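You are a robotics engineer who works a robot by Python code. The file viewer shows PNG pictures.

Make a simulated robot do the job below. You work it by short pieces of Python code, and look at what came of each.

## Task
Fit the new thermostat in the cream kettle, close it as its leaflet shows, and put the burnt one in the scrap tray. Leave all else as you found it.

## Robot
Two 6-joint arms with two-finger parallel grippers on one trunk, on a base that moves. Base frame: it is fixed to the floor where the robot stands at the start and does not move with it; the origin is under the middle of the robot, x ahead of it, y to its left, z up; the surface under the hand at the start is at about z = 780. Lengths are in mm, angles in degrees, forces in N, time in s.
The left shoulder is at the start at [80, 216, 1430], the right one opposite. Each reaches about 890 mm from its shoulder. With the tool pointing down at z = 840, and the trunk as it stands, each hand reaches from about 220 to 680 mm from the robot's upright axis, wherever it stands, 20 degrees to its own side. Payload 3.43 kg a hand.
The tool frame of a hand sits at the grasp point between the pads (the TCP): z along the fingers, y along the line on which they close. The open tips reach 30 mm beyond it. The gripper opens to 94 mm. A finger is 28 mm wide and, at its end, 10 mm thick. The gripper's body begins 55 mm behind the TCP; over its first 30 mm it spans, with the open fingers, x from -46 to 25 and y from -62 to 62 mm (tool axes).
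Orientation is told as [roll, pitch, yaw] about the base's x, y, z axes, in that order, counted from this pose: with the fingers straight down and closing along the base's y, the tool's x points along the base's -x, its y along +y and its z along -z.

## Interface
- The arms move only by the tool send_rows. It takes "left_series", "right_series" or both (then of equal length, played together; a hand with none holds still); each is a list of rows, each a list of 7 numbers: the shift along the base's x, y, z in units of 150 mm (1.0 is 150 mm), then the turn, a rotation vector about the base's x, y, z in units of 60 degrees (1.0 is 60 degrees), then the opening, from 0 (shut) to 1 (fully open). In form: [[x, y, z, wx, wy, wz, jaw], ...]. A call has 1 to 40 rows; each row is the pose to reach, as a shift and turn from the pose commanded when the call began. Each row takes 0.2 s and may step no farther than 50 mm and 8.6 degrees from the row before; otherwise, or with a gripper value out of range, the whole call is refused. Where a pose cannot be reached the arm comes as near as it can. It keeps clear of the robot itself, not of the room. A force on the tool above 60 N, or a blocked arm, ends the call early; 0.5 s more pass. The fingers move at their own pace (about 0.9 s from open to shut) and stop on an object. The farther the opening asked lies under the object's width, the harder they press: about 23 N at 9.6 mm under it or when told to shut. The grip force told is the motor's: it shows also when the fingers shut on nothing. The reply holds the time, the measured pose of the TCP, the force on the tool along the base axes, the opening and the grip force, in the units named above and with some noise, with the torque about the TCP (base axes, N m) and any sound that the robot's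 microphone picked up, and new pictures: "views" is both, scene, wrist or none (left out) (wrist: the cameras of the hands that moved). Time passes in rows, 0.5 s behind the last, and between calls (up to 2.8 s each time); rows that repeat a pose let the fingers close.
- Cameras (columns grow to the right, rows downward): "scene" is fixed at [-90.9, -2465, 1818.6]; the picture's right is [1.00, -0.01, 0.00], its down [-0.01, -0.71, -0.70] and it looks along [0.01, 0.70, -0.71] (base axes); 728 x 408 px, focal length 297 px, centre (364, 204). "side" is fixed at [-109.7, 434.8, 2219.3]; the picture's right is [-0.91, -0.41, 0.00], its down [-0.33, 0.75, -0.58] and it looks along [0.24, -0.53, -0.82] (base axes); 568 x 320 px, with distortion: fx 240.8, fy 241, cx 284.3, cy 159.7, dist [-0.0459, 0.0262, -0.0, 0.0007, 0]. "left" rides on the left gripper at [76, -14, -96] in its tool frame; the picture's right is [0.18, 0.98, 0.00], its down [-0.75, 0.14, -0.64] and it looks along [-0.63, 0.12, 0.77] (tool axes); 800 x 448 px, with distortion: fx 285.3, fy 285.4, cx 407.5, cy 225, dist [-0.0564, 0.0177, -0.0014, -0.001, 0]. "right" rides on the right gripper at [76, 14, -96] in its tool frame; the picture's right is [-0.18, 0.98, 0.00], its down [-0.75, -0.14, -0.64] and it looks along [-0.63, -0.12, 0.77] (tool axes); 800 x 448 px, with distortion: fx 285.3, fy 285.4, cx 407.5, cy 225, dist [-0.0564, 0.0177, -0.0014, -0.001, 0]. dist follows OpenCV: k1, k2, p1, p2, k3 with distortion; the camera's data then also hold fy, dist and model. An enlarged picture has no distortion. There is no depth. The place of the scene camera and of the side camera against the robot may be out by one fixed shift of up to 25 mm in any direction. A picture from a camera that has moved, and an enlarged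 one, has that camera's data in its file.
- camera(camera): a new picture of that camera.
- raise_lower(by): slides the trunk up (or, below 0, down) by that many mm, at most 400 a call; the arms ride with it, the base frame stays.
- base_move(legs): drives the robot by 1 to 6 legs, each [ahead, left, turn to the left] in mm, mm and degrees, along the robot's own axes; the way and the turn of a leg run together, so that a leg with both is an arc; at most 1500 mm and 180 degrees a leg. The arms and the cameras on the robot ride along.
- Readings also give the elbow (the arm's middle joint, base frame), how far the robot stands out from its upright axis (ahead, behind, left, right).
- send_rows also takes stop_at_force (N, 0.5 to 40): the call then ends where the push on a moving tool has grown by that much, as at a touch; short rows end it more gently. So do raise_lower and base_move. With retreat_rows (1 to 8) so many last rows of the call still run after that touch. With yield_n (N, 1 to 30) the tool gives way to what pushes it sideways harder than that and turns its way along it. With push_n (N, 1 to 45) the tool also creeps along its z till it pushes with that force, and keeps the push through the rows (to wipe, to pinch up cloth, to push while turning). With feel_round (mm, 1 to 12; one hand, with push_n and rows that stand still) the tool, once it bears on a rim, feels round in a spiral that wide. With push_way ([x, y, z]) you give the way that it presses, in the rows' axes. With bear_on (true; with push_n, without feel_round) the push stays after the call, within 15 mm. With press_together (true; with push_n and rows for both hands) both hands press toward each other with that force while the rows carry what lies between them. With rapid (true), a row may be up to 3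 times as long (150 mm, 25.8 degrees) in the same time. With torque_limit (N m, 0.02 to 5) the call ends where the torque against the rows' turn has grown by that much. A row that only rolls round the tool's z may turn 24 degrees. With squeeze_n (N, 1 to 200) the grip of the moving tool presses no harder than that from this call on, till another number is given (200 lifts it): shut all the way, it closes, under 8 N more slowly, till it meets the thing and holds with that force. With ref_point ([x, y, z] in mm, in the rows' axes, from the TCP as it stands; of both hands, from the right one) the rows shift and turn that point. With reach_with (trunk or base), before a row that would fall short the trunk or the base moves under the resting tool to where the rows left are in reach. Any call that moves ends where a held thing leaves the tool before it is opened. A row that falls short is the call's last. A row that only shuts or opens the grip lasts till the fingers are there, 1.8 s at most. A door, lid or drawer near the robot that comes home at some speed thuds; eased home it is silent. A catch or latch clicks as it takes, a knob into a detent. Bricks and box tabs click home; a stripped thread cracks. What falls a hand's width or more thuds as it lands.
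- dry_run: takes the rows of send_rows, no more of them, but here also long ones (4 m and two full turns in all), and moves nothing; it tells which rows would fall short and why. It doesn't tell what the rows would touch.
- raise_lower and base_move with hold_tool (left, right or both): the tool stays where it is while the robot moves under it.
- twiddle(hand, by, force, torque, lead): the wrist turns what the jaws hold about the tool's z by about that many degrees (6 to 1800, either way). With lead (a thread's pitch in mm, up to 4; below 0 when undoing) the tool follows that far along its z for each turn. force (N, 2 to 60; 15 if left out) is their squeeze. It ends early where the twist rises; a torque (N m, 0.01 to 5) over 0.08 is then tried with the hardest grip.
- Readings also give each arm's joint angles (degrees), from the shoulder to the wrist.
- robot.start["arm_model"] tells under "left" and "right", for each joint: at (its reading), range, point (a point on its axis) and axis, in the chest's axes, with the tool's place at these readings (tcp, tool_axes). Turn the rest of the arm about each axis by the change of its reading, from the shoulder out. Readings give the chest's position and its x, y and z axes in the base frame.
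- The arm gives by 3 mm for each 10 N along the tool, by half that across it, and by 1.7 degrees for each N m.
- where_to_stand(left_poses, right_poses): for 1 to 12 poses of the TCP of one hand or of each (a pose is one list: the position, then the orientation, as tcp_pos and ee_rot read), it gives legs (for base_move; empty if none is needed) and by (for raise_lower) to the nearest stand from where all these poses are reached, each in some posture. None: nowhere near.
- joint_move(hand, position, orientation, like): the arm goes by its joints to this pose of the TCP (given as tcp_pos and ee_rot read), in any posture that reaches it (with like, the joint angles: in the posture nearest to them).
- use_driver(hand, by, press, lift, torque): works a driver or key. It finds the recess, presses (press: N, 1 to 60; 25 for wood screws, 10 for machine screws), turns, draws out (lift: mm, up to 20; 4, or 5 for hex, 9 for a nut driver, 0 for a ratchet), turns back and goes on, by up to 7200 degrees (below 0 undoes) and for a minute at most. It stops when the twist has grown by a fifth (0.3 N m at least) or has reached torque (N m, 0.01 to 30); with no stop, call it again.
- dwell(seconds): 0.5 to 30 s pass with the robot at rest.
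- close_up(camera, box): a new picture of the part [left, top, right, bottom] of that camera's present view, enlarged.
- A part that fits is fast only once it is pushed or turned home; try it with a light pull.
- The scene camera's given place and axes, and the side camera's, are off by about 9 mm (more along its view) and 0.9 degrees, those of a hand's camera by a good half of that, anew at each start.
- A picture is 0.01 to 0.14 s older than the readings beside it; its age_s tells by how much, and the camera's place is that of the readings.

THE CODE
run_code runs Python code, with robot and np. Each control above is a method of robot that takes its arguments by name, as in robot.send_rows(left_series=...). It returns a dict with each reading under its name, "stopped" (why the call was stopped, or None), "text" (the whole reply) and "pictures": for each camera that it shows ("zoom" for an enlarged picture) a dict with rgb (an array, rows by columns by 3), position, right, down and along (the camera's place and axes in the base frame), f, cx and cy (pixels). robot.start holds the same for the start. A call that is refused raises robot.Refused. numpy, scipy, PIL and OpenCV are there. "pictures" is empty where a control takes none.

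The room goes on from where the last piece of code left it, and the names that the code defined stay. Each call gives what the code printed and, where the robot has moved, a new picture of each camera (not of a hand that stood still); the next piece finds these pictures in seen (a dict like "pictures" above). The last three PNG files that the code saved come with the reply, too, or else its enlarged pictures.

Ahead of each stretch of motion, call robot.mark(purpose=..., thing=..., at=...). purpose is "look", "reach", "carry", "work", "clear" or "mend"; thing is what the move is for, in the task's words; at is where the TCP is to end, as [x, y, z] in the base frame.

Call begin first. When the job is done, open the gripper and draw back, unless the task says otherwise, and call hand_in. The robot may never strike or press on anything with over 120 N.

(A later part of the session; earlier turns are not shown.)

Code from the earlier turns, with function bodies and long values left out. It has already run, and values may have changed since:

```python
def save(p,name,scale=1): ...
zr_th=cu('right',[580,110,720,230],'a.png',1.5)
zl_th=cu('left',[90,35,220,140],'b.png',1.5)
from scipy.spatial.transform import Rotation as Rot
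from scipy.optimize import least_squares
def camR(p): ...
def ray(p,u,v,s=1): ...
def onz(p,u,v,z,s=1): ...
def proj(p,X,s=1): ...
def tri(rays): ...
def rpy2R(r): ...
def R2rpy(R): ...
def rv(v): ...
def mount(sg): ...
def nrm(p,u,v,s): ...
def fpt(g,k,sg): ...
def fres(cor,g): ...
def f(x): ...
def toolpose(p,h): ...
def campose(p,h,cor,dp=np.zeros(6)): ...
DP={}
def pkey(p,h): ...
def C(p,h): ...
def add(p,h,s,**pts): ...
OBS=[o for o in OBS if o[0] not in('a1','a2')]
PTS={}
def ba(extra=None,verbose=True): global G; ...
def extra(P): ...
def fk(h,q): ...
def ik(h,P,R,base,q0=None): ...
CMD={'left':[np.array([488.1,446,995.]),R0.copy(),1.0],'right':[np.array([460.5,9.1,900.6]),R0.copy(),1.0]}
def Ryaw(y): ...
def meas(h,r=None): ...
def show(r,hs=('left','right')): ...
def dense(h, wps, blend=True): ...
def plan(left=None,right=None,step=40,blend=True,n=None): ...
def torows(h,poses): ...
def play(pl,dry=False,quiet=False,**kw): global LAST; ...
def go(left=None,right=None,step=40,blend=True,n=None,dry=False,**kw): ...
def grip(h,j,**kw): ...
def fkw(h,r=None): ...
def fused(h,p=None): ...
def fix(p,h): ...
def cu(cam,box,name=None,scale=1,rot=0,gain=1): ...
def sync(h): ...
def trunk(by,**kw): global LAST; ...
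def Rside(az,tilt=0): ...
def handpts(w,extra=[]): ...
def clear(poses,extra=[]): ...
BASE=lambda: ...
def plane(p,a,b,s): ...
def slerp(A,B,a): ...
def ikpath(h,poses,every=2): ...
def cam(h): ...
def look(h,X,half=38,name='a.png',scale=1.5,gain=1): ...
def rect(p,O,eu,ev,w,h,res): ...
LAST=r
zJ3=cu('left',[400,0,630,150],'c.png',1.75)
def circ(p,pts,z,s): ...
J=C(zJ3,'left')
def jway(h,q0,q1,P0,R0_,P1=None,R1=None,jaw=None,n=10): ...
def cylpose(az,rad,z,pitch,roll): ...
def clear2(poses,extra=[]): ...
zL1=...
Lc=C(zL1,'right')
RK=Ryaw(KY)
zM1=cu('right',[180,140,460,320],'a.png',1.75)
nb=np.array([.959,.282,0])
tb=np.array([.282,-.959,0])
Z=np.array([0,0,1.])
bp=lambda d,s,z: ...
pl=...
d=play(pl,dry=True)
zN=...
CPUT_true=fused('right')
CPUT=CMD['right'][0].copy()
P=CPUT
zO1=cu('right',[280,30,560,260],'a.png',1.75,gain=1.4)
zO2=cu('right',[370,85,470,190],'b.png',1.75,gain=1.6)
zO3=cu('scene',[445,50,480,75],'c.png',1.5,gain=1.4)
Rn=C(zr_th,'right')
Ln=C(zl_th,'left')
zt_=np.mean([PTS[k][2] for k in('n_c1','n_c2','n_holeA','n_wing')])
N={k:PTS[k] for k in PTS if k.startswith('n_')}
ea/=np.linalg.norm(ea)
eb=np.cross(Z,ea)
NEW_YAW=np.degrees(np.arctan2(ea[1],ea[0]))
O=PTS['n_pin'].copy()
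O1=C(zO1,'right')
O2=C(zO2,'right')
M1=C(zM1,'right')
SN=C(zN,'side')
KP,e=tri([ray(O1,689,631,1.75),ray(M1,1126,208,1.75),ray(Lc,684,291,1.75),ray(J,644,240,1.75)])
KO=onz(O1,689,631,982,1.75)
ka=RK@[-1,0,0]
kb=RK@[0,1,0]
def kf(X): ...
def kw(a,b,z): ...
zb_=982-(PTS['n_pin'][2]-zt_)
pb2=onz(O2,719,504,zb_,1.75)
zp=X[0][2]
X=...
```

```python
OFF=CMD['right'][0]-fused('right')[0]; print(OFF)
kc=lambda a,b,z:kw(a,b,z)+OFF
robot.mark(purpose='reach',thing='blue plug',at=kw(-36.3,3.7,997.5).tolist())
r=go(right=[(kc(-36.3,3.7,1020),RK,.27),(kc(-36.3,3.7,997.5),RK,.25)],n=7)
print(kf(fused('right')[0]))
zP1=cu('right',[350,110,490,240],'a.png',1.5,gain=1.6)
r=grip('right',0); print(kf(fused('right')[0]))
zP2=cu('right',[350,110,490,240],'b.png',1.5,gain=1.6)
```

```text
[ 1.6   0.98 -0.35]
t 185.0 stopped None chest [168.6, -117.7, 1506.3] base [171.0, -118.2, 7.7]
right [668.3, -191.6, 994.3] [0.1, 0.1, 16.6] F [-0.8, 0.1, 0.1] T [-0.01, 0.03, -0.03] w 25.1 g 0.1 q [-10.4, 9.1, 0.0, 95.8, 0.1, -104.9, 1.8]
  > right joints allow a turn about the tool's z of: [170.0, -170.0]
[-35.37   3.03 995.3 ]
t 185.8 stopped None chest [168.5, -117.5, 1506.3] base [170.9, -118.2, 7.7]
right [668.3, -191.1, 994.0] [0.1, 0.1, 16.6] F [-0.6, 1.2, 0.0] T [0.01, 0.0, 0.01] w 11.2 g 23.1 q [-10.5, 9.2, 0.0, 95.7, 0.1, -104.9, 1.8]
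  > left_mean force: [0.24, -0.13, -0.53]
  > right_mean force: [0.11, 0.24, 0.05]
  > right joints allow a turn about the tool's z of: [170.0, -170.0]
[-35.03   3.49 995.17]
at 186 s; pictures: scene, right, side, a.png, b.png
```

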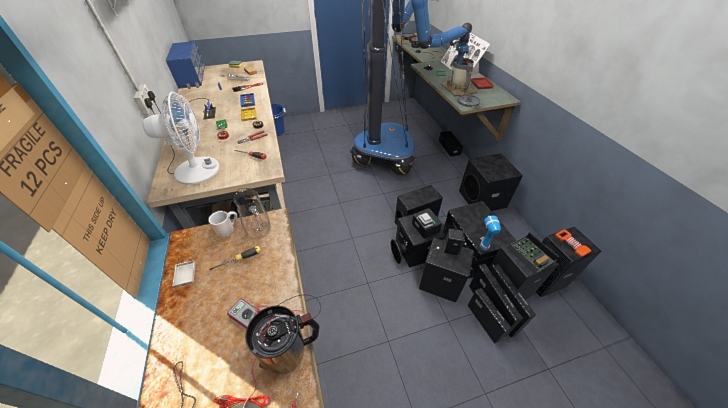

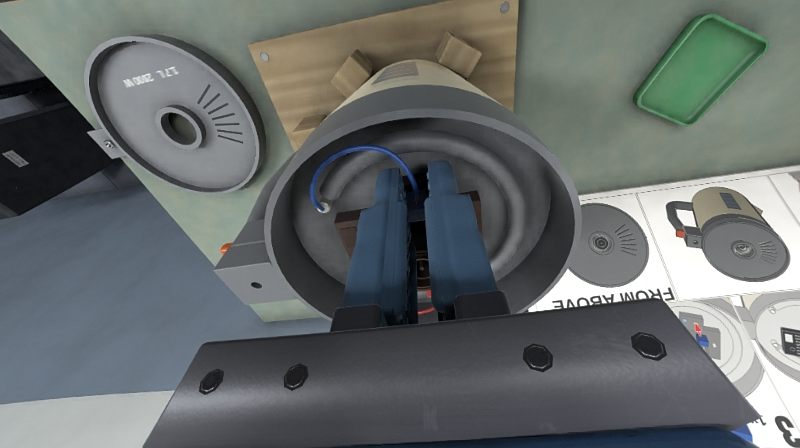

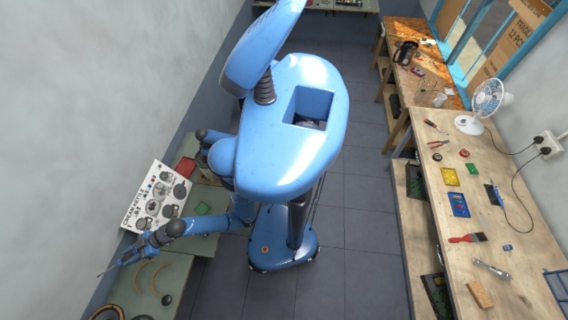

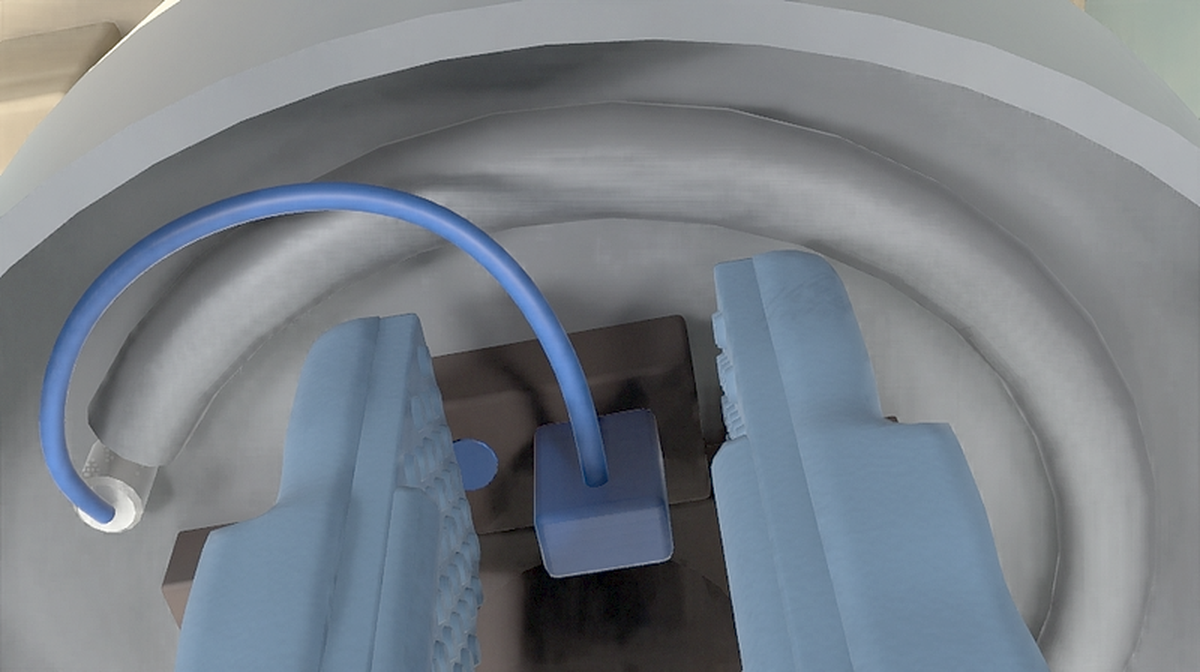

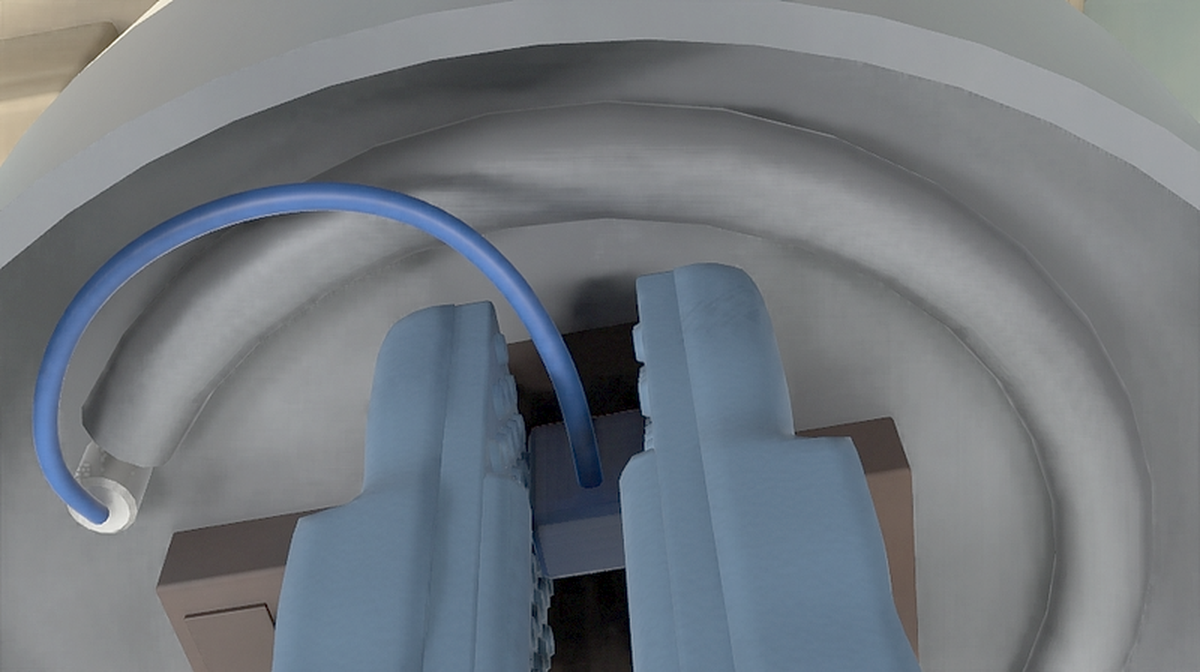

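```python
BLUE_CMD=CMD['right'][0].copy(); BLUE_true=fused('right')
robot.mark(purpose='work',thing='blue plug (pull off)',at=(BLUE_CMD+Z*14).tolist())
r=go(right=[(BLUE_CMD+Z*13,RK,0)],n=5,stop_at_force=25)
print(kf(fused('right')[0]))
zP3=cu('right',[350,110,490,240],'b.png',1.5,gain=1.8)
z=cu('scene',[445,50,480,75],'c.png',1.5,gain=1.4)
```

```text
t 187.1 stopped None chest [168.6, -117.8, 1506.3] base [171.0, -118.2, 7.7]
right [668.4, -191.8, 1007.5] [0.1, 0.0, 16.6] F [-0.8, -0.4, 0.7] T [-0.04, 0.01, 0.02] w 11.2 g 22.9 q [-10.5, 9.4, 0.0, 97.7, 0.1, -107.2, 1.8]
  > right joints allow a turn about the tool's z of: [170.0, -170.0]
  > heard: pop
[ -35.92    3.14 1007.9 ]
at 187 s; pictures: scene, right, side, b.png, c.png
```

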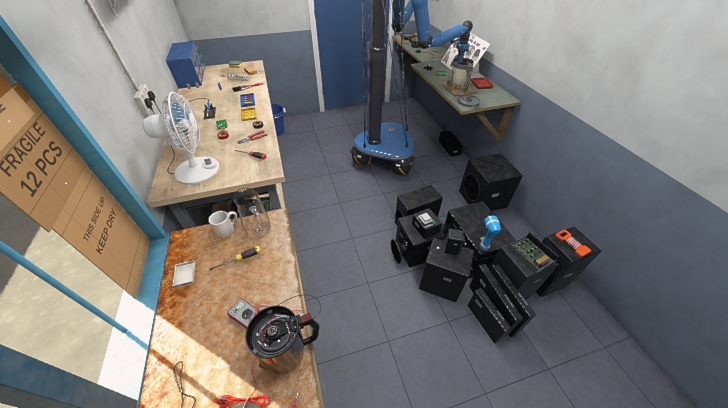

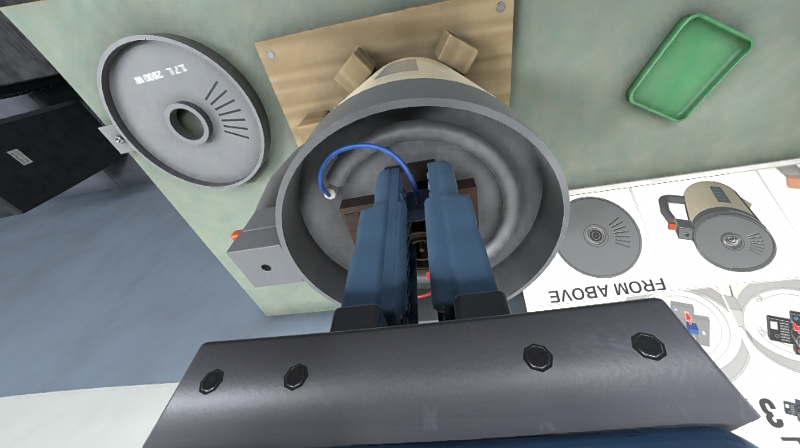

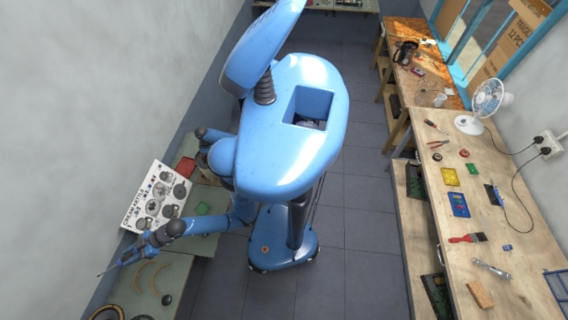

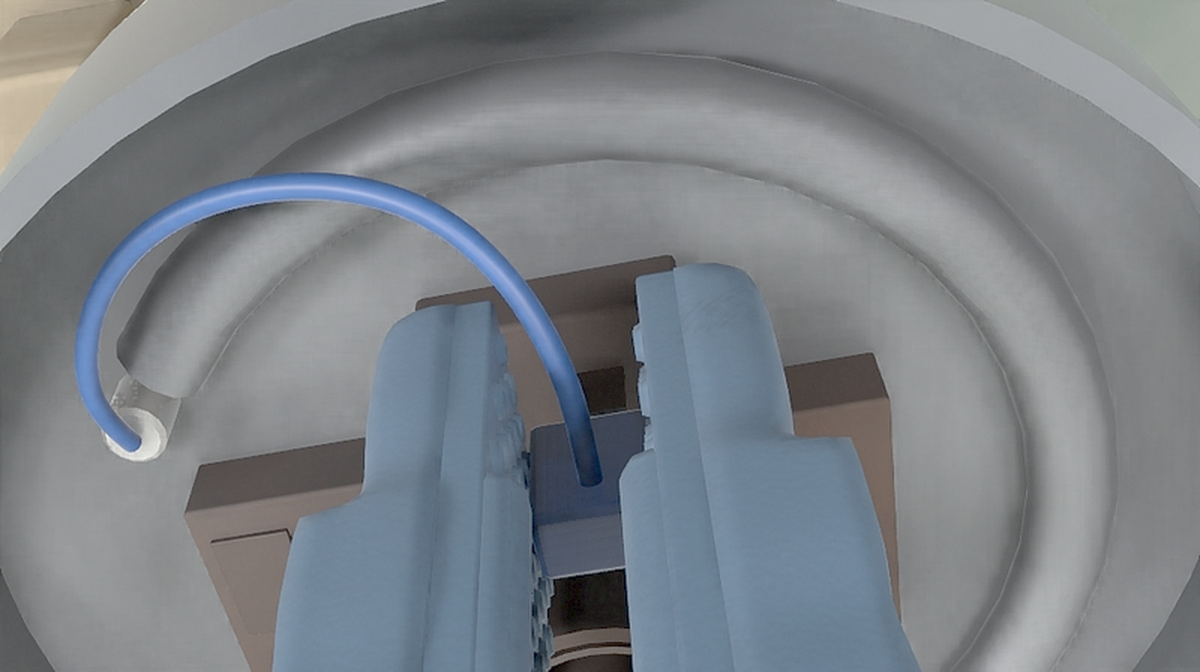

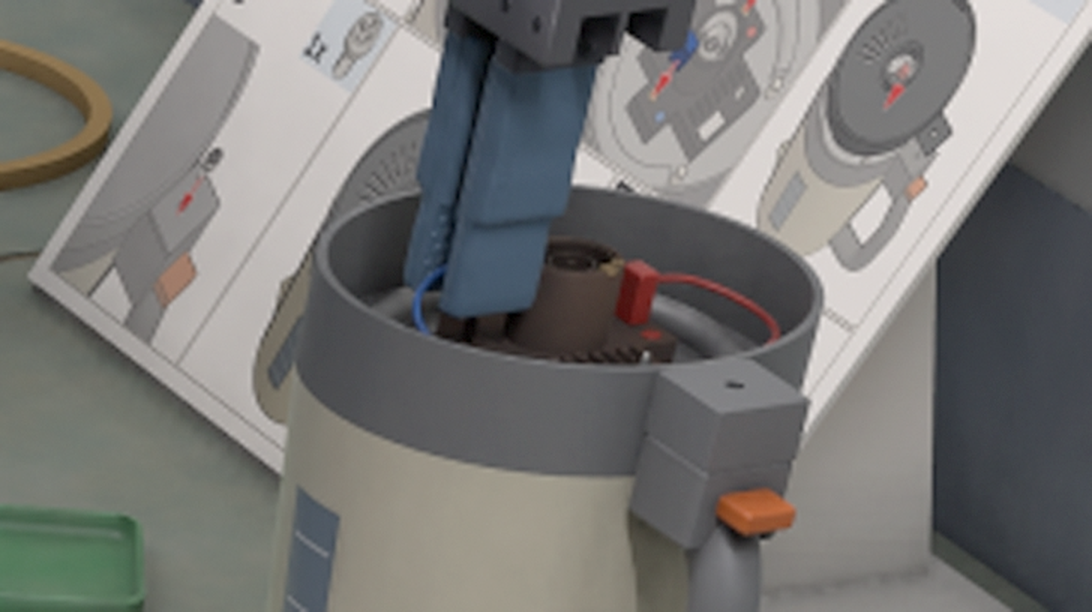

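```python
add(zO2,'right',1.75,o_post=(113,630),o_pb2=(719,504),o_pt3=(740,654),o_pt4=(605,680),o_wb2=(754,406),o_w2=(763,447),o_cb=(999,528),o_cb2=(188,677))
add(zP1,'right',1.5,o_post=(110,505),o_pb2=(654,408),o_pt3=(673,560),o_pt4=(549,578),o_wb2=(683,314),o_cb2=(178,533))
add(zP3,'right',1.5,o_post=(136,435),o_wb2=(672,255),o_cb=(873,353),o_cb2=(199,466),o_ct=(890,398),o_ct2=(184,513))
add(zP2,'right',1.5,o_post=(105,505),o_cb=(891,418),o_cb2=(173,533),o_ct=(911,468),o_ct2=(156,586))
add(zO1,'right',1.75,b_nr=(236,87),o_pin=(689,631)); add(zM1,'right',1.75,o_pin=(1126,208)); add(zL1,'right',1.75,o_pin=(684,291),lf_c=(1209,410)); add(zJ3,'left',1.75,o_pin=(644,240),b_fr=(191,645),lf_s=(1155,466)); add(zO1,'right',1.75,lf_c=(1242,643),lf_s=(1083,663))
pP3=fix(seen['right'],'right'); add(pP3,'right',1,b_nr=(271,55),b_nl=(501,7))
sd=ba(extra)
for n in sd:
    if n.startswith('o_'): print(n,kf(PTS[n]),sd[n])
for z in(zO2,zP1,zP2,zP3): print(DP[pkey(z,'right')])
P3=C(zP3,'right')
for nm,uv,z in [('el in',(610,160),954),('el in',(545,165),954),('el out',(610,52),954)]: X=kf(onz(P3,*uv,z,1.5)); print(nm,X,np.hypot(*X[:2]))
print('tab base',kf(onz(P3,624,367,960,1.5)),kf(onz(P3,578,373,960,1.5)))
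```

```text
right [-1.83 -5.61 10.3   0.03  0.19 -0.29] +- [0.35 0.11 0.54 0.03 0.07 0.05]
left [ 4.5  -0.4  -1.43  0.   -0.17  0.02] +- [0.4  0.18 0.55 0.05 0.07 0.05]
side [-3.6  -0.09 -9.19  0.19 -0.19 -0.58] +- [3.82 4.22 4.08 0.15 0.16 0.08]
scene [  2.47 -14.19  18.29  -0.48  -0.11  -0.32] +- [5.69 4.66 6.23 0.11 0.13 0.1 ]
big res [('t_nr', 'scene', [2.5, -2.1]), ('screw', 'right', [-0.3, -2.3])]
o_cb [-21.97  33.69 952.91] [1.21 0.71 2.32]
o_cb2 [-21.29 -43.95 954.11] [1.44 0.47 2.15]
o_ct [-21.54  33.99 961.51] [2.25 1.34 3.74]
o_ct2 [-20.73 -44.38 962.44] [2.57 0.77 3.31]
o_pb2 [-33.67   9.14 962.72] [1.19 0.37 2.27]
o_pin [ -1.28  -0.13 983.8 ] [0.58 0.27 1.07]
o_post [-30.48 -46.87 960.55] [1.33 0.54 2.06]
o_pt3 [-28.32   9.24 979.33] [1.19 0.37 1.89]
o_pt4 [-27.35  -2.1  978.25] [1.24 0.27 1.89]
o_w2 [ 76.21  12.8  709.56] [0.45 0.43 0.19]
o_wb2 [-37.35  13.2  952.37] [1.18 0.42 2.53]
[ 0.34 -0.23 -0.29 -0.   -0.06 -0.  ]
[ 0.05 -0.01 -0.19 -0.01 -0.    0.  ]
[-0.29  0.02 -0.01 -0.01  0.    0.02]
[ 0.41  0.13  0.37  0.01 -0.01 -0.03]
el in [-49.56   8.26 954.  ] 50.24429051513857
el in [-50.18   1.78 954.  ] 50.21108685143128
el out [-60.18   9.78 954.  ] 60.96951651665679
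tab base [-29.31   6.61 960.  ] [-29.43   1.71 960.  ]
at 187 s; pictures: none, as the robot has not moved
```

```python
OBS[:]=[o for o in OBS if o[0]!='o_w2']
BPUT=BLUE_CMD+ka*(-15.6)+kb*(-3)
robot.mark(purpose='carry',thing='blue plug (aside)',at=(BPUT-Z*10).tolist())
r=go(right=[(BPUT+Z*13,RK,0),(BPUT-Z*9.3,RK,0)],n=9,blend=5,stop_at_force=2)
print(kf(fused('right')[0]))
zP4=cu('right',[350,110,490,240],'b.png',1.5,gain=1.8)
```

```text
(CMD reset to measured)
t 189.3 stopped stopped in row 8 (right hand): the force on the tool changed by as much as was asked; the commanded pose now lies on the row's line, as far along as the tool got chest [171.1, -117.7, 1504.8] base [171.0, -118.2, 7.7]
right [655.7, -198.6, 992.7] [0.1, 0.1, 16.6] F [0.2, 0.4, 1.2] T [0.03, -0.02, 0.01] w 11.2 g 23.0 q [-10.1, 6.6, 0.0, 98.8, 0.1, -105.4, 1.4]
  > right joints allow a turn about the tool's z of: [170.0, -170.0]
  > stopped in row 8 (right hand): the force on the tool changed by as much as was asked; the commanded pose now lies on the row's line, as far along as the tool got
[-49.81   0.04 993.14]
at 189 s; pictures: scene, right, side, b.png
```

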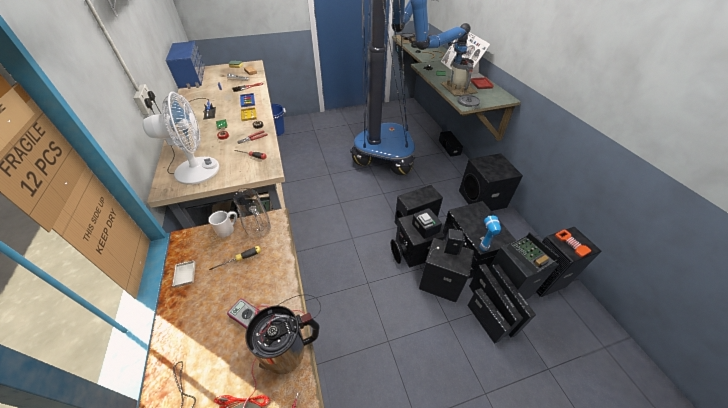

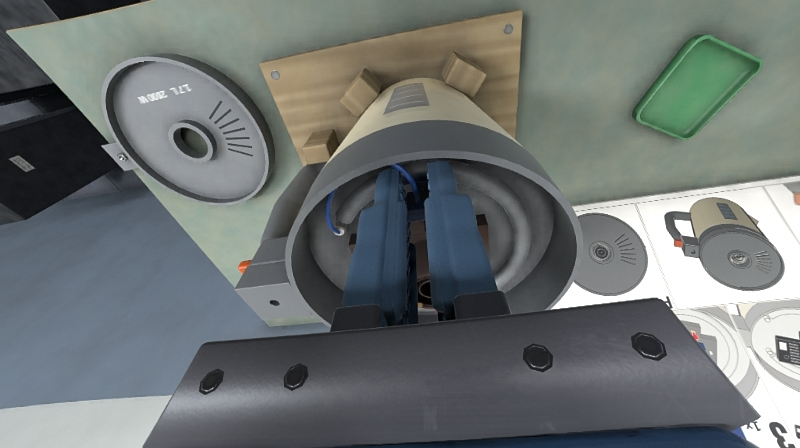

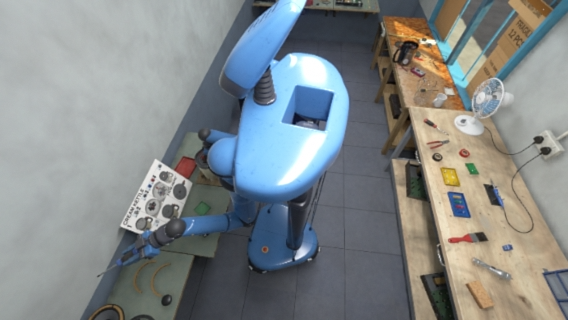

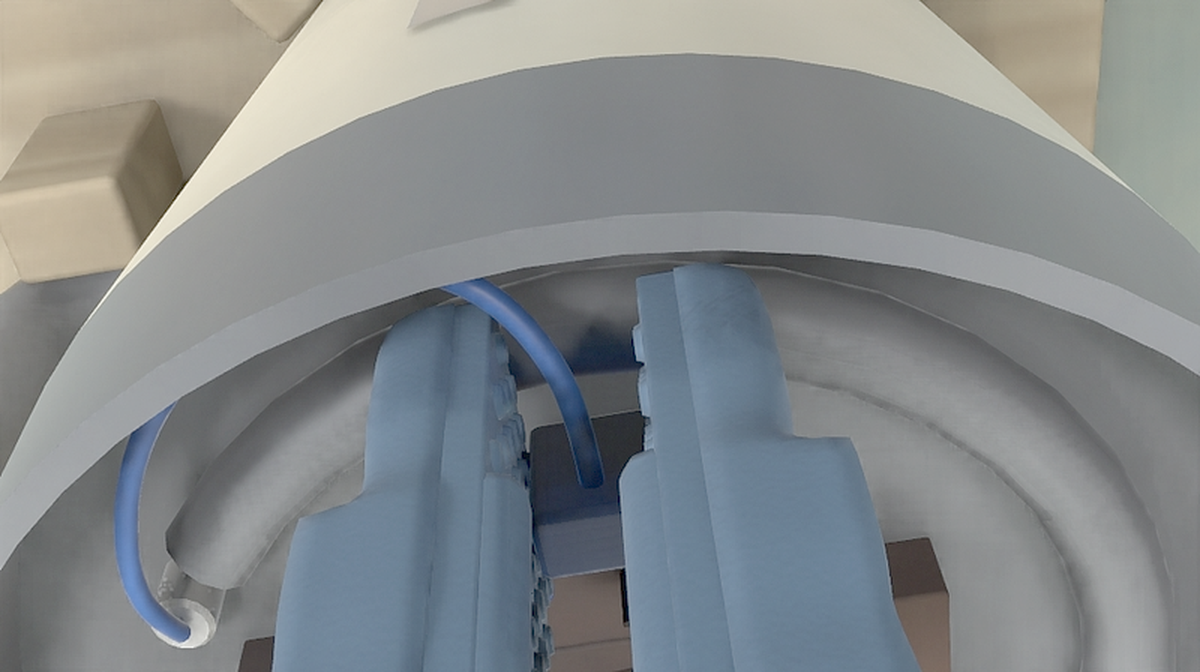

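```python
pP4=fix(seen['right'],'right'); add(pP4,'right',1,b_nr=(275,75),b_nl=(508,29))
add(zP4,'right',1.5,o_post=(185,623),o_cb=(930,537),o_ct=(950,594))
sd=ba(extra,False)
for n in sd:
    if n.startswith('o_'): print(n,kf(PTS[n]),sd[n])
for z in(zO2,zP1,zP2,zP3,zP4): print(kf(toolpose(z,'right')[0]+DP[pkey(z,'right')][:3]))
P4=C(zP4,'right'); P3=C(zP3,'right')
t,R=toolpose(zP2,'right'); t=t+DP[pkey(zP2,'right')][:3]; print('plug corner in hand',R.T@(PTS['o_pb2']-t),R.T@(PTS['o_pt3']-t))
for z in(952,954,956,958): print(z,'in',kf(onz(P3,590,160,z,1.5)),kf(onz(P4,610,372,z,1.5)),'out',kf(onz(P3,590,53,z,1.5)),kf(onz(P4,620,261,z,1.5)))
print(LAST['text'])
```

```text
o_cb [-21.91  33.72 952.94] [1.01 0.59 1.84]
o_cb2 [-21.38 -43.81 954.39] [1.29 0.42 1.87]
o_ct [-23.29  33.51 964.17] [1.2  0.72 1.97]
o_ct2 [-21.05 -44.11 963.  ] [2.47 0.73 3.12]
o_pb2 [-33.73   9.19 962.96] [1.1  0.35 2.03]
o_pin [ -1.29  -0.09 983.88] [0.58 0.26 1.06]
o_post [-30.6  -46.68 960.9 ] [1.15 0.46 1.71]
o_pt3 [-28.37   9.29 979.53] [1.1  0.35 1.68]
o_pt4 [-27.41  -2.04 978.46] [1.13 0.26 1.68]
o_wb2 [-37.4   13.24 952.59] [1.09 0.39 2.28]
[ -39.53    5.35 1044.98]
[-35.23   3.05 995.08]
[-35.17   3.6  995.11]
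[ -35.37    3.17 1008.15]
[-50.57   0.03 993.61]
plug corner in hand [-1.49  5.54 32.16] [-6.83  5.64 15.58]
952 in [-48.99   6.25 952.  ] [-48.04   2.26 952.  ] out [-59.65   7.86 952.  ] [-59.97   4.93 952.  ]
954 in [-49.84   6.32 954.  ] [-49.24   2.35 954.  ] out [-60.35   7.91 954.  ] [-60.98   4.98 954.  ]
956 in [-50.7    6.39 956.  ] [-50.44   2.44 956.  ] out [-61.05   7.96 956.  ] [-62.     5.03 956.  ]
958 in [-51.55   6.45 958.  ] [-51.65   2.53 958.  ] out [-61.76   8.01 958.  ] [-63.01   5.08 958.  ]
time: 189.3
left_tcp_pos: [524.5, 466.6, 1255.6]
left_ee_rot: [-0.7, -72.1, 50.6]
left_contact_force: [-0.1, -0.2, -0.5]
left_torque: [-0.02, 0.0, 0.0]
left_width: 33.3
left_grip_force: 22.7
left_joint angles: [41.9, -4.3, 0.0, 134.5, -0.1, -58.0, 0.3]
left_elbow: [225.3, 117.4, 1143.2]
right_tcp_pos: [655.7, -198.6, 992.7]
right_ee_rot: [0.1, 0.1, 16.6]
right_contact_force: [0.2, 0.4, 1.2]
right_torque: [0.03, -0.02, 0.01]
right_width: 11.2
right_grip_force: 23.0
right_joint angles: [-10.1, 6.6, 0.0, 98.8, 0.1, -105.4, 1.4]
right_elbow: [351.8, -296.5, 1148.4]
right joints allow a turn about the tool's z of: [170.0, -170.0]
trunk travel left (down, up): [-837.0, 3.0]
robot x, y, heading: [171.0, -118.2, 7.7]
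stands out: [517.0, 398.0, 573.0, 383.0]
chest position: [171.1, -117.7, 1504.8]
chest axes: [[0.9905, 0.1375, -0.0007], [-0.1375, 0.9905, -0.0002], [0.0006, 0.0003, 1.0]]
stopped in row 8 (right hand): the force on the tool changed by as much as was asked; the commanded pose now lies on the row's line, as far along as the tool got
at 189 s; pictures: none, as the robot has not moved
```

```python
sync('right'); CMD['right'][1]=RK; P=CMD['right'][0]
robot.mark(purpose='clear',thing='blue plug',at=(P+Z*28).tolist())
r=play({'right':[(P,RK,.17)]*3+[(P+Z*1,RK,.22),(P+Z*8,RK,.22),(P+Z*20,RK,.24),(P+Z*28,RK,.26)]})
print(kf(fused('right')[0]))
zQ1=cu('right',[350,110,490,240],'b.png',1.5,gain=1.8)
```

```text
sync right [ 654.46 -198.13  993.14] [ 0.08  0.04 16.6 ] | meas [ 655.7 -198.6  992.7] fk [ 654.52 -198.33  992.69]
t 191.6 stopped None chest [169.9, -118.7, 1505.8] base [171.0, -118.2, 7.7]
right [654.1, -198.9, 1021.6] [0.0, 0.0, 16.6] F [0.2, 0.1, -0.1] T [-0.03, -0.02, -0.01] w 25.3 g 0.0 q [-10.3, 7.4, 0.0, 103.0, 0.0, -110.4, 1.6]
  > right joints allow a turn about the tool's z of: [170.0, -170.0]
[ -51.12    0.39 1022.4 ]
at 192 s; pictures: scene, right, side, b.png
```

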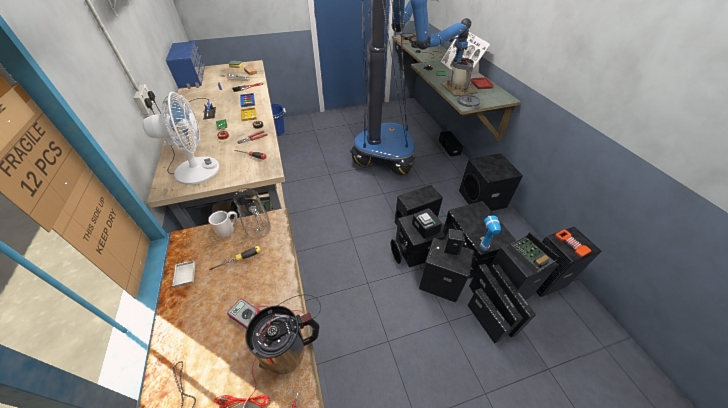

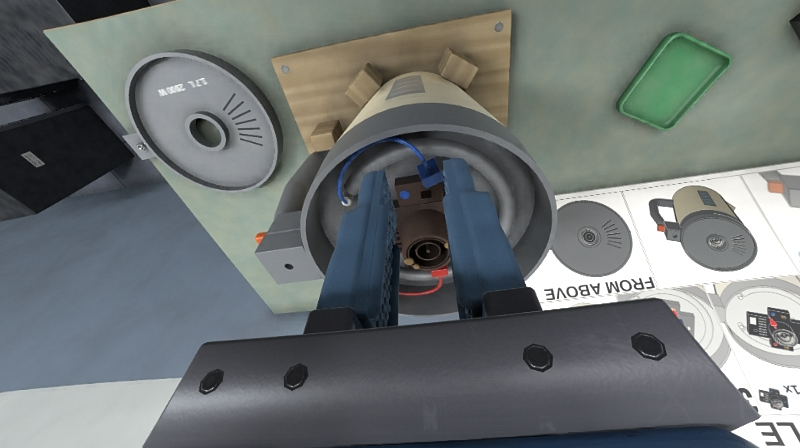

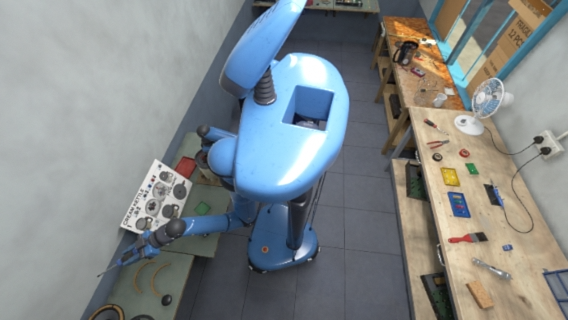

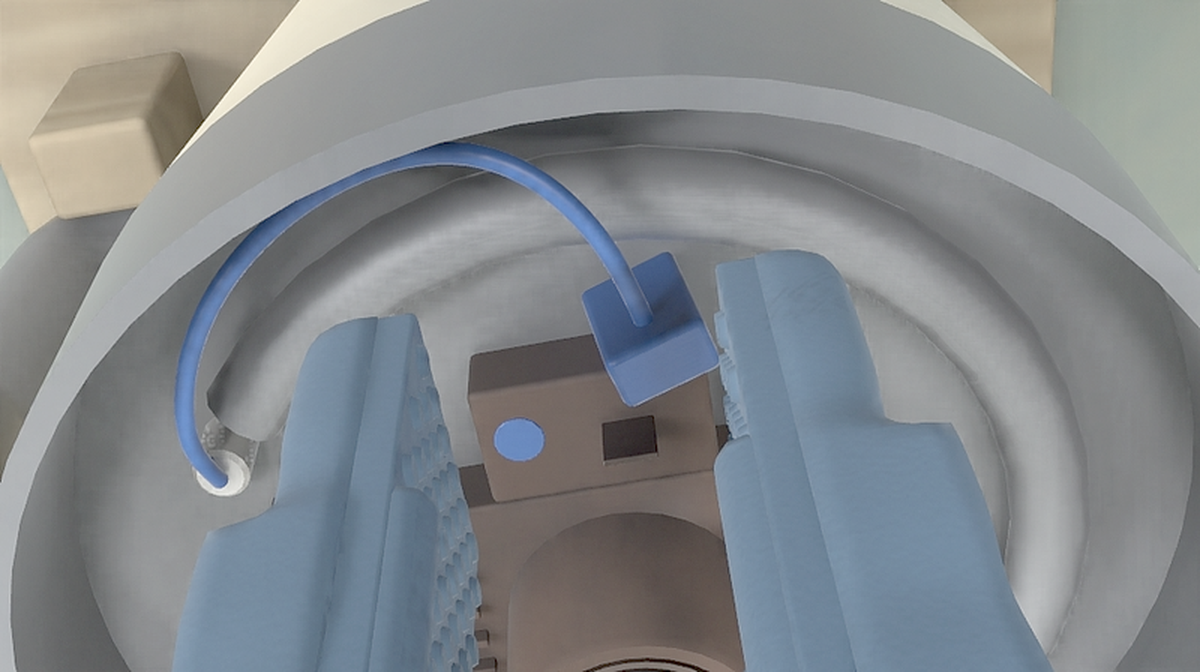

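```python
PD=np.array([7.4,11.8,16.])
def fitplug(obs,x0,free_dims=False,prior=None):
    # obs: list of (cam, scale, [(sa,sb,sz,u,v)]) ; pose in kettle frame
    Kx=np.array([ka,kb,Z]).T
    def f(x):
        out=[]; R=Kx@Rot.from_euler('xyz',x[3:6],degrees=True).as_matrix(); c=kw(*x[:3])
        for p,s,l in obs:
            for sa,sb,sz,u,v in l: out+=list((proj(p,c+R@(PD/2*[sa,sb,sz]),s)-[u,v])/1.5)
        if prior: out+=prior(x)
        return out
    s=least_squares(f,x0); print(s.x,'+-',np.sqrt(np.diag(np.linalg.pinv(s.jac.T@s.jac))),'res',np.abs(s.fun).max().round(1)); return s.x
P1=C(zP1,'right'); O2=C(zO2,'right'); Q1=C(zQ1,'right')
oP1=[(-1,-1,-1,535,426),(-1,1,-1,655,407),(-1,-1,1,534,523),(-1,1,1,668,503),(1,1,1,674,561),(1,-1,1,548,579)]
oO2=[(-1,-1,-1,589,528),(-1,1,-1,720,503),(-1,-1,1,587,607),(-1,1,1,732,583),(1,1,1,741,655),(1,-1,1,604,681)]
oQ1=[(-1,-1,-1,581,293),(-1,1,-1,671,250),(-1,-1,1,604,367),(-1,1,1,701,322),(1,1,1,721,365),(1,-1,1,629,408)]
for dims in([7.4,11.8,16.],[7,11.6,15],[8,12,16],[7,12,16]):
    PD=np.array(dims); print(dims)
    fitplug([(P1,1.5,oP1)],[-30,4,970,0,0,0]); fitplug([(O2,1.75,oO2)],[-30,4,970,0,0,0]); fitplug([(Q1,1.5,oQ1)],[-45,4,965,0,0,0])
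z=cu('scene',[445,50,480,75],'c.png',1.5,gain=1.4)
zQ2=cu('right',[390,140,470,215],'b.png',1.5,gain=1.8)
```

```text
[7.4, 11.8, 16.0]
[-27.03   3.25 965.97  -0.11  -0.08   0.02] +- [0.63 0.09 0.89 0.51 0.69 0.7 ] res 2.5
[-27.17   3.15 964.36  -0.75  -2.36   0.26] +- [0.63 0.1  1.23 0.44 0.54 0.55] res 2.9
[-36.58   6.8  952.45  -6.11   6.87  15.01] +- [0.85 0.09 1.51 0.69 0.86 0.87] res 1.6
[7, 11.6, 15]
[-29.71   3.51 969.65   0.06   1.38   0.13] +- [0.6  0.09 0.86 0.54 0.72 0.72] res 1.6
[-29.76   3.47 969.24  -0.61  -1.17   0.3 ] +- [0.61 0.1  1.19 0.46 0.57 0.56] res 1.8
[-39.42   6.85 957.35  -5.93   8.37  14.94] +- [0.82 0.08 1.45 0.73 0.9  0.9 ] res 0.8
[8, 12, 16]
[-24.49   3.01 962.54  -0.06   1.1   -0.08] +- [0.64 0.09 0.91 0.53 0.71 0.71] res 3.5
[-24.3    2.8  959.    -0.7   -1.78   0.21] +- [0.64 0.1  1.26 0.46 0.56 0.55] res 4.3
[-33.87   6.77 947.78  -6.04   8.    14.88] +- [0.86 0.09 1.54 0.73 0.89 0.88] res 2.5
[7, 12, 16]
[-27.21   3.27 966.12  -0.04   0.07   0.15] +- [0.63 0.09 0.89 0.51 0.7  0.7 ] res 1.4
[-27.35   3.16 964.53  -0.71  -1.98   0.31] +- [0.63 0.1  1.23 0.44 0.54 0.55] res 1.5
[-36.74   6.78 952.59  -6.06   7.08  15.03] +- [0.85 0.09 1.52 0.69 0.87 0.88] res 0.8
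at 192 s; pictures: c.png, b.png
```

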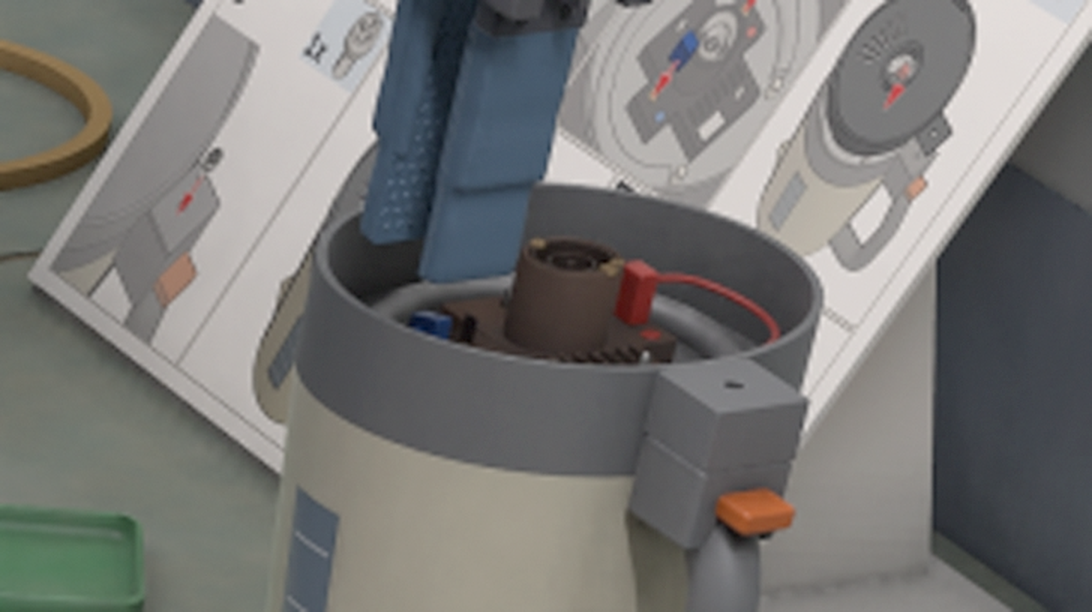

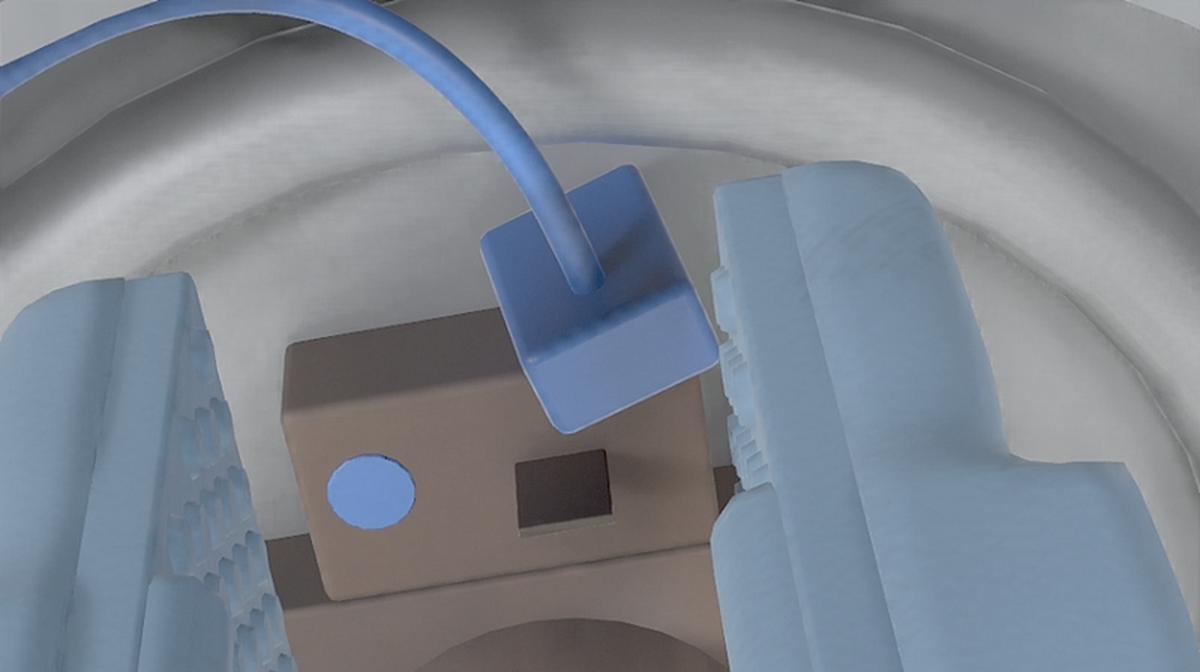

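```python
zQ3=z
S0=C(zO3,'scene'); S1=C(zQ3,'scene')
A0=tri([ray(S0,478,291,1.5),ray(P1,606,541,1.5)]); A1=tri([ray(S1,432,317,1.5),ray(Q1,664,365,1.5)])
print(kf(A0[0]),A0[1],kf(A1[0]),A1[1])
print('old pin via scene',kf(tri([ray(S0,573,255,1.5),ray(C(zO1,'right'),689,631,1.75)])[0]))
PD=np.array([6.7,11.4,15.2])
fitplug([(P1,1.5,oP1),(O2,1.75,oO2)],[-30,4,970,0,0,0]); x=fitplug([(Q1,1.5,oQ1)],[-45,4,965,0,0,0])
def corners(x): 
    R=Rot.from_euler('xyz',x[3:6],degrees=True).as_matrix(); return np.array([x[:3]+R@(PD/2*[a,b,c]) for c in(-1,1) for a in(-1,1) for b in(-1,1)])
print(corners(x))
for zz in(961,963): print('wing',kf(onz(Q1,468,394,zz,1.5)),kf(onz(Q1,600,371,zz,1.5)),'tab base',kf(onz(Q1,628,419,zz,1.5)),'dot',kf(onz(Q1,519,440,zz,1.5)),kf(onz(O2,515,573,zz,1.75)))
for uv in[(653,570),(620,425),(520,290),(370,246),(200,295),(90,410),(62,520),(110,638)]: print('rest',kf(onz(O2,*uv,970,1.75)))
for uv in[(642,318),(600,238),(530,177),(450,153),(340,183),(240,258),(190,360),(190,440),(220,482)]: print('now',kf(onz(Q1,*uv,965,1.5)))
```

```text
[-30.87   3.61 978.93] [0.14, 0.14] [-42.36   7.95 970.89] [0.07, 0.07]
old pin via scene [ -2.79  -0.07 987.45]
[-31.21   3.65 971.83  -0.4   -1.08   0.23] +- [0.22 0.05 0.37 0.33 0.39 0.43] res 1.9
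[-41.04   6.87 960.15  -6.06   7.11  15.03] +- [0.81 0.08 1.44 0.7  0.87 0.88] res 0.8
[[-43.4   -0.46 953.66]
 [-46.49  10.45 952.46]
 [-36.98   1.26 952.83]
 [-40.06  12.17 951.64]
 [-42.01   1.57 968.66]
 [-45.1   12.48 967.46]
 [-35.59   3.3  967.83]
 [-38.67  14.21 966.63]]
wing [-36.57 -15.26 961.  ] [-36.96   0.5  961.  ] tab base [-29.85   2.82 961.  ] dot [-29.16 -10.52 961.  ] [-29.59  -9.75 961.  ]
wing [-37.78 -14.93 963.  ] [-38.16   0.61 963.  ] tab base [-31.14   2.9  963.  ] dot [-30.47 -10.26 963.  ] [-30.58  -9.47 963.  ]
rest [-32.21   2.98 970.  ]
rest [-45.26   2.52 970.  ]
rest [-57.34  -3.11 970.  ]
rest [-62.69 -13.6  970.  ]
rest [-61.46 -27.41 970.  ]
rest [-54.21 -38.84 970.  ]
rest [-45.6  -44.31 970.  ]
rest [-34.42 -44.03 970.  ]
now [-45.22   6.26 965.  ]
now [-55.46   3.1  965.  ]
now [-63.44  -3.01 965.  ]
now [-67.39 -10.59 965.  ]
now [-66.22 -22.47 965.  ]
now [-59.88 -35.2  965.  ]
now [-48.81 -44.52 965.  ]
now [-38.49 -48.   965.  ]
now [-32.1 -46.4 965. ]
at 192 s; pictures: none, as the robot has not moved
```

```python
OFF=CMD['right'][0]-fused('right')[0]; print(OFF)
robot.mark(purpose='reach',thing='red plug',at=kw(32.5,4.5,1002.5).tolist())
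r=go(right=[(kc(22,4.3,1024),RK,.27),(kc(32,4.5,1017),RK,.27)],n=6)
print(kf(fused('right')[0]))
zR1=cu('right',[350,110,490,240],'a.png',1.5,gain=1.6)
zR2=cu('right',[270,0,530,200],'b.png',1.75,gain=1.6)
```

```text
[ 1.35  0.04 -1.25]
t 193.3 stopped None chest [169.9, -118.6, 1505.8] base [171.0, -118.2, 7.7]
right [732.5, -172.9, 1016.5] [0.0, 0.0, 16.6] F [-0.3, -0.5, -0.6] T [-0.01, 0.02, 0.01] w 25.3 g 0.0 q [-10.3, 20.2, 0.0, 84.2, 0.0, -104.5, 1.6]
  > right joints allow a turn about the tool's z of: [170.0, -170.0]
[  31.5     3.12 1016.81]
at 193 s; pictures: scene, right, side, a.png, b.png
```

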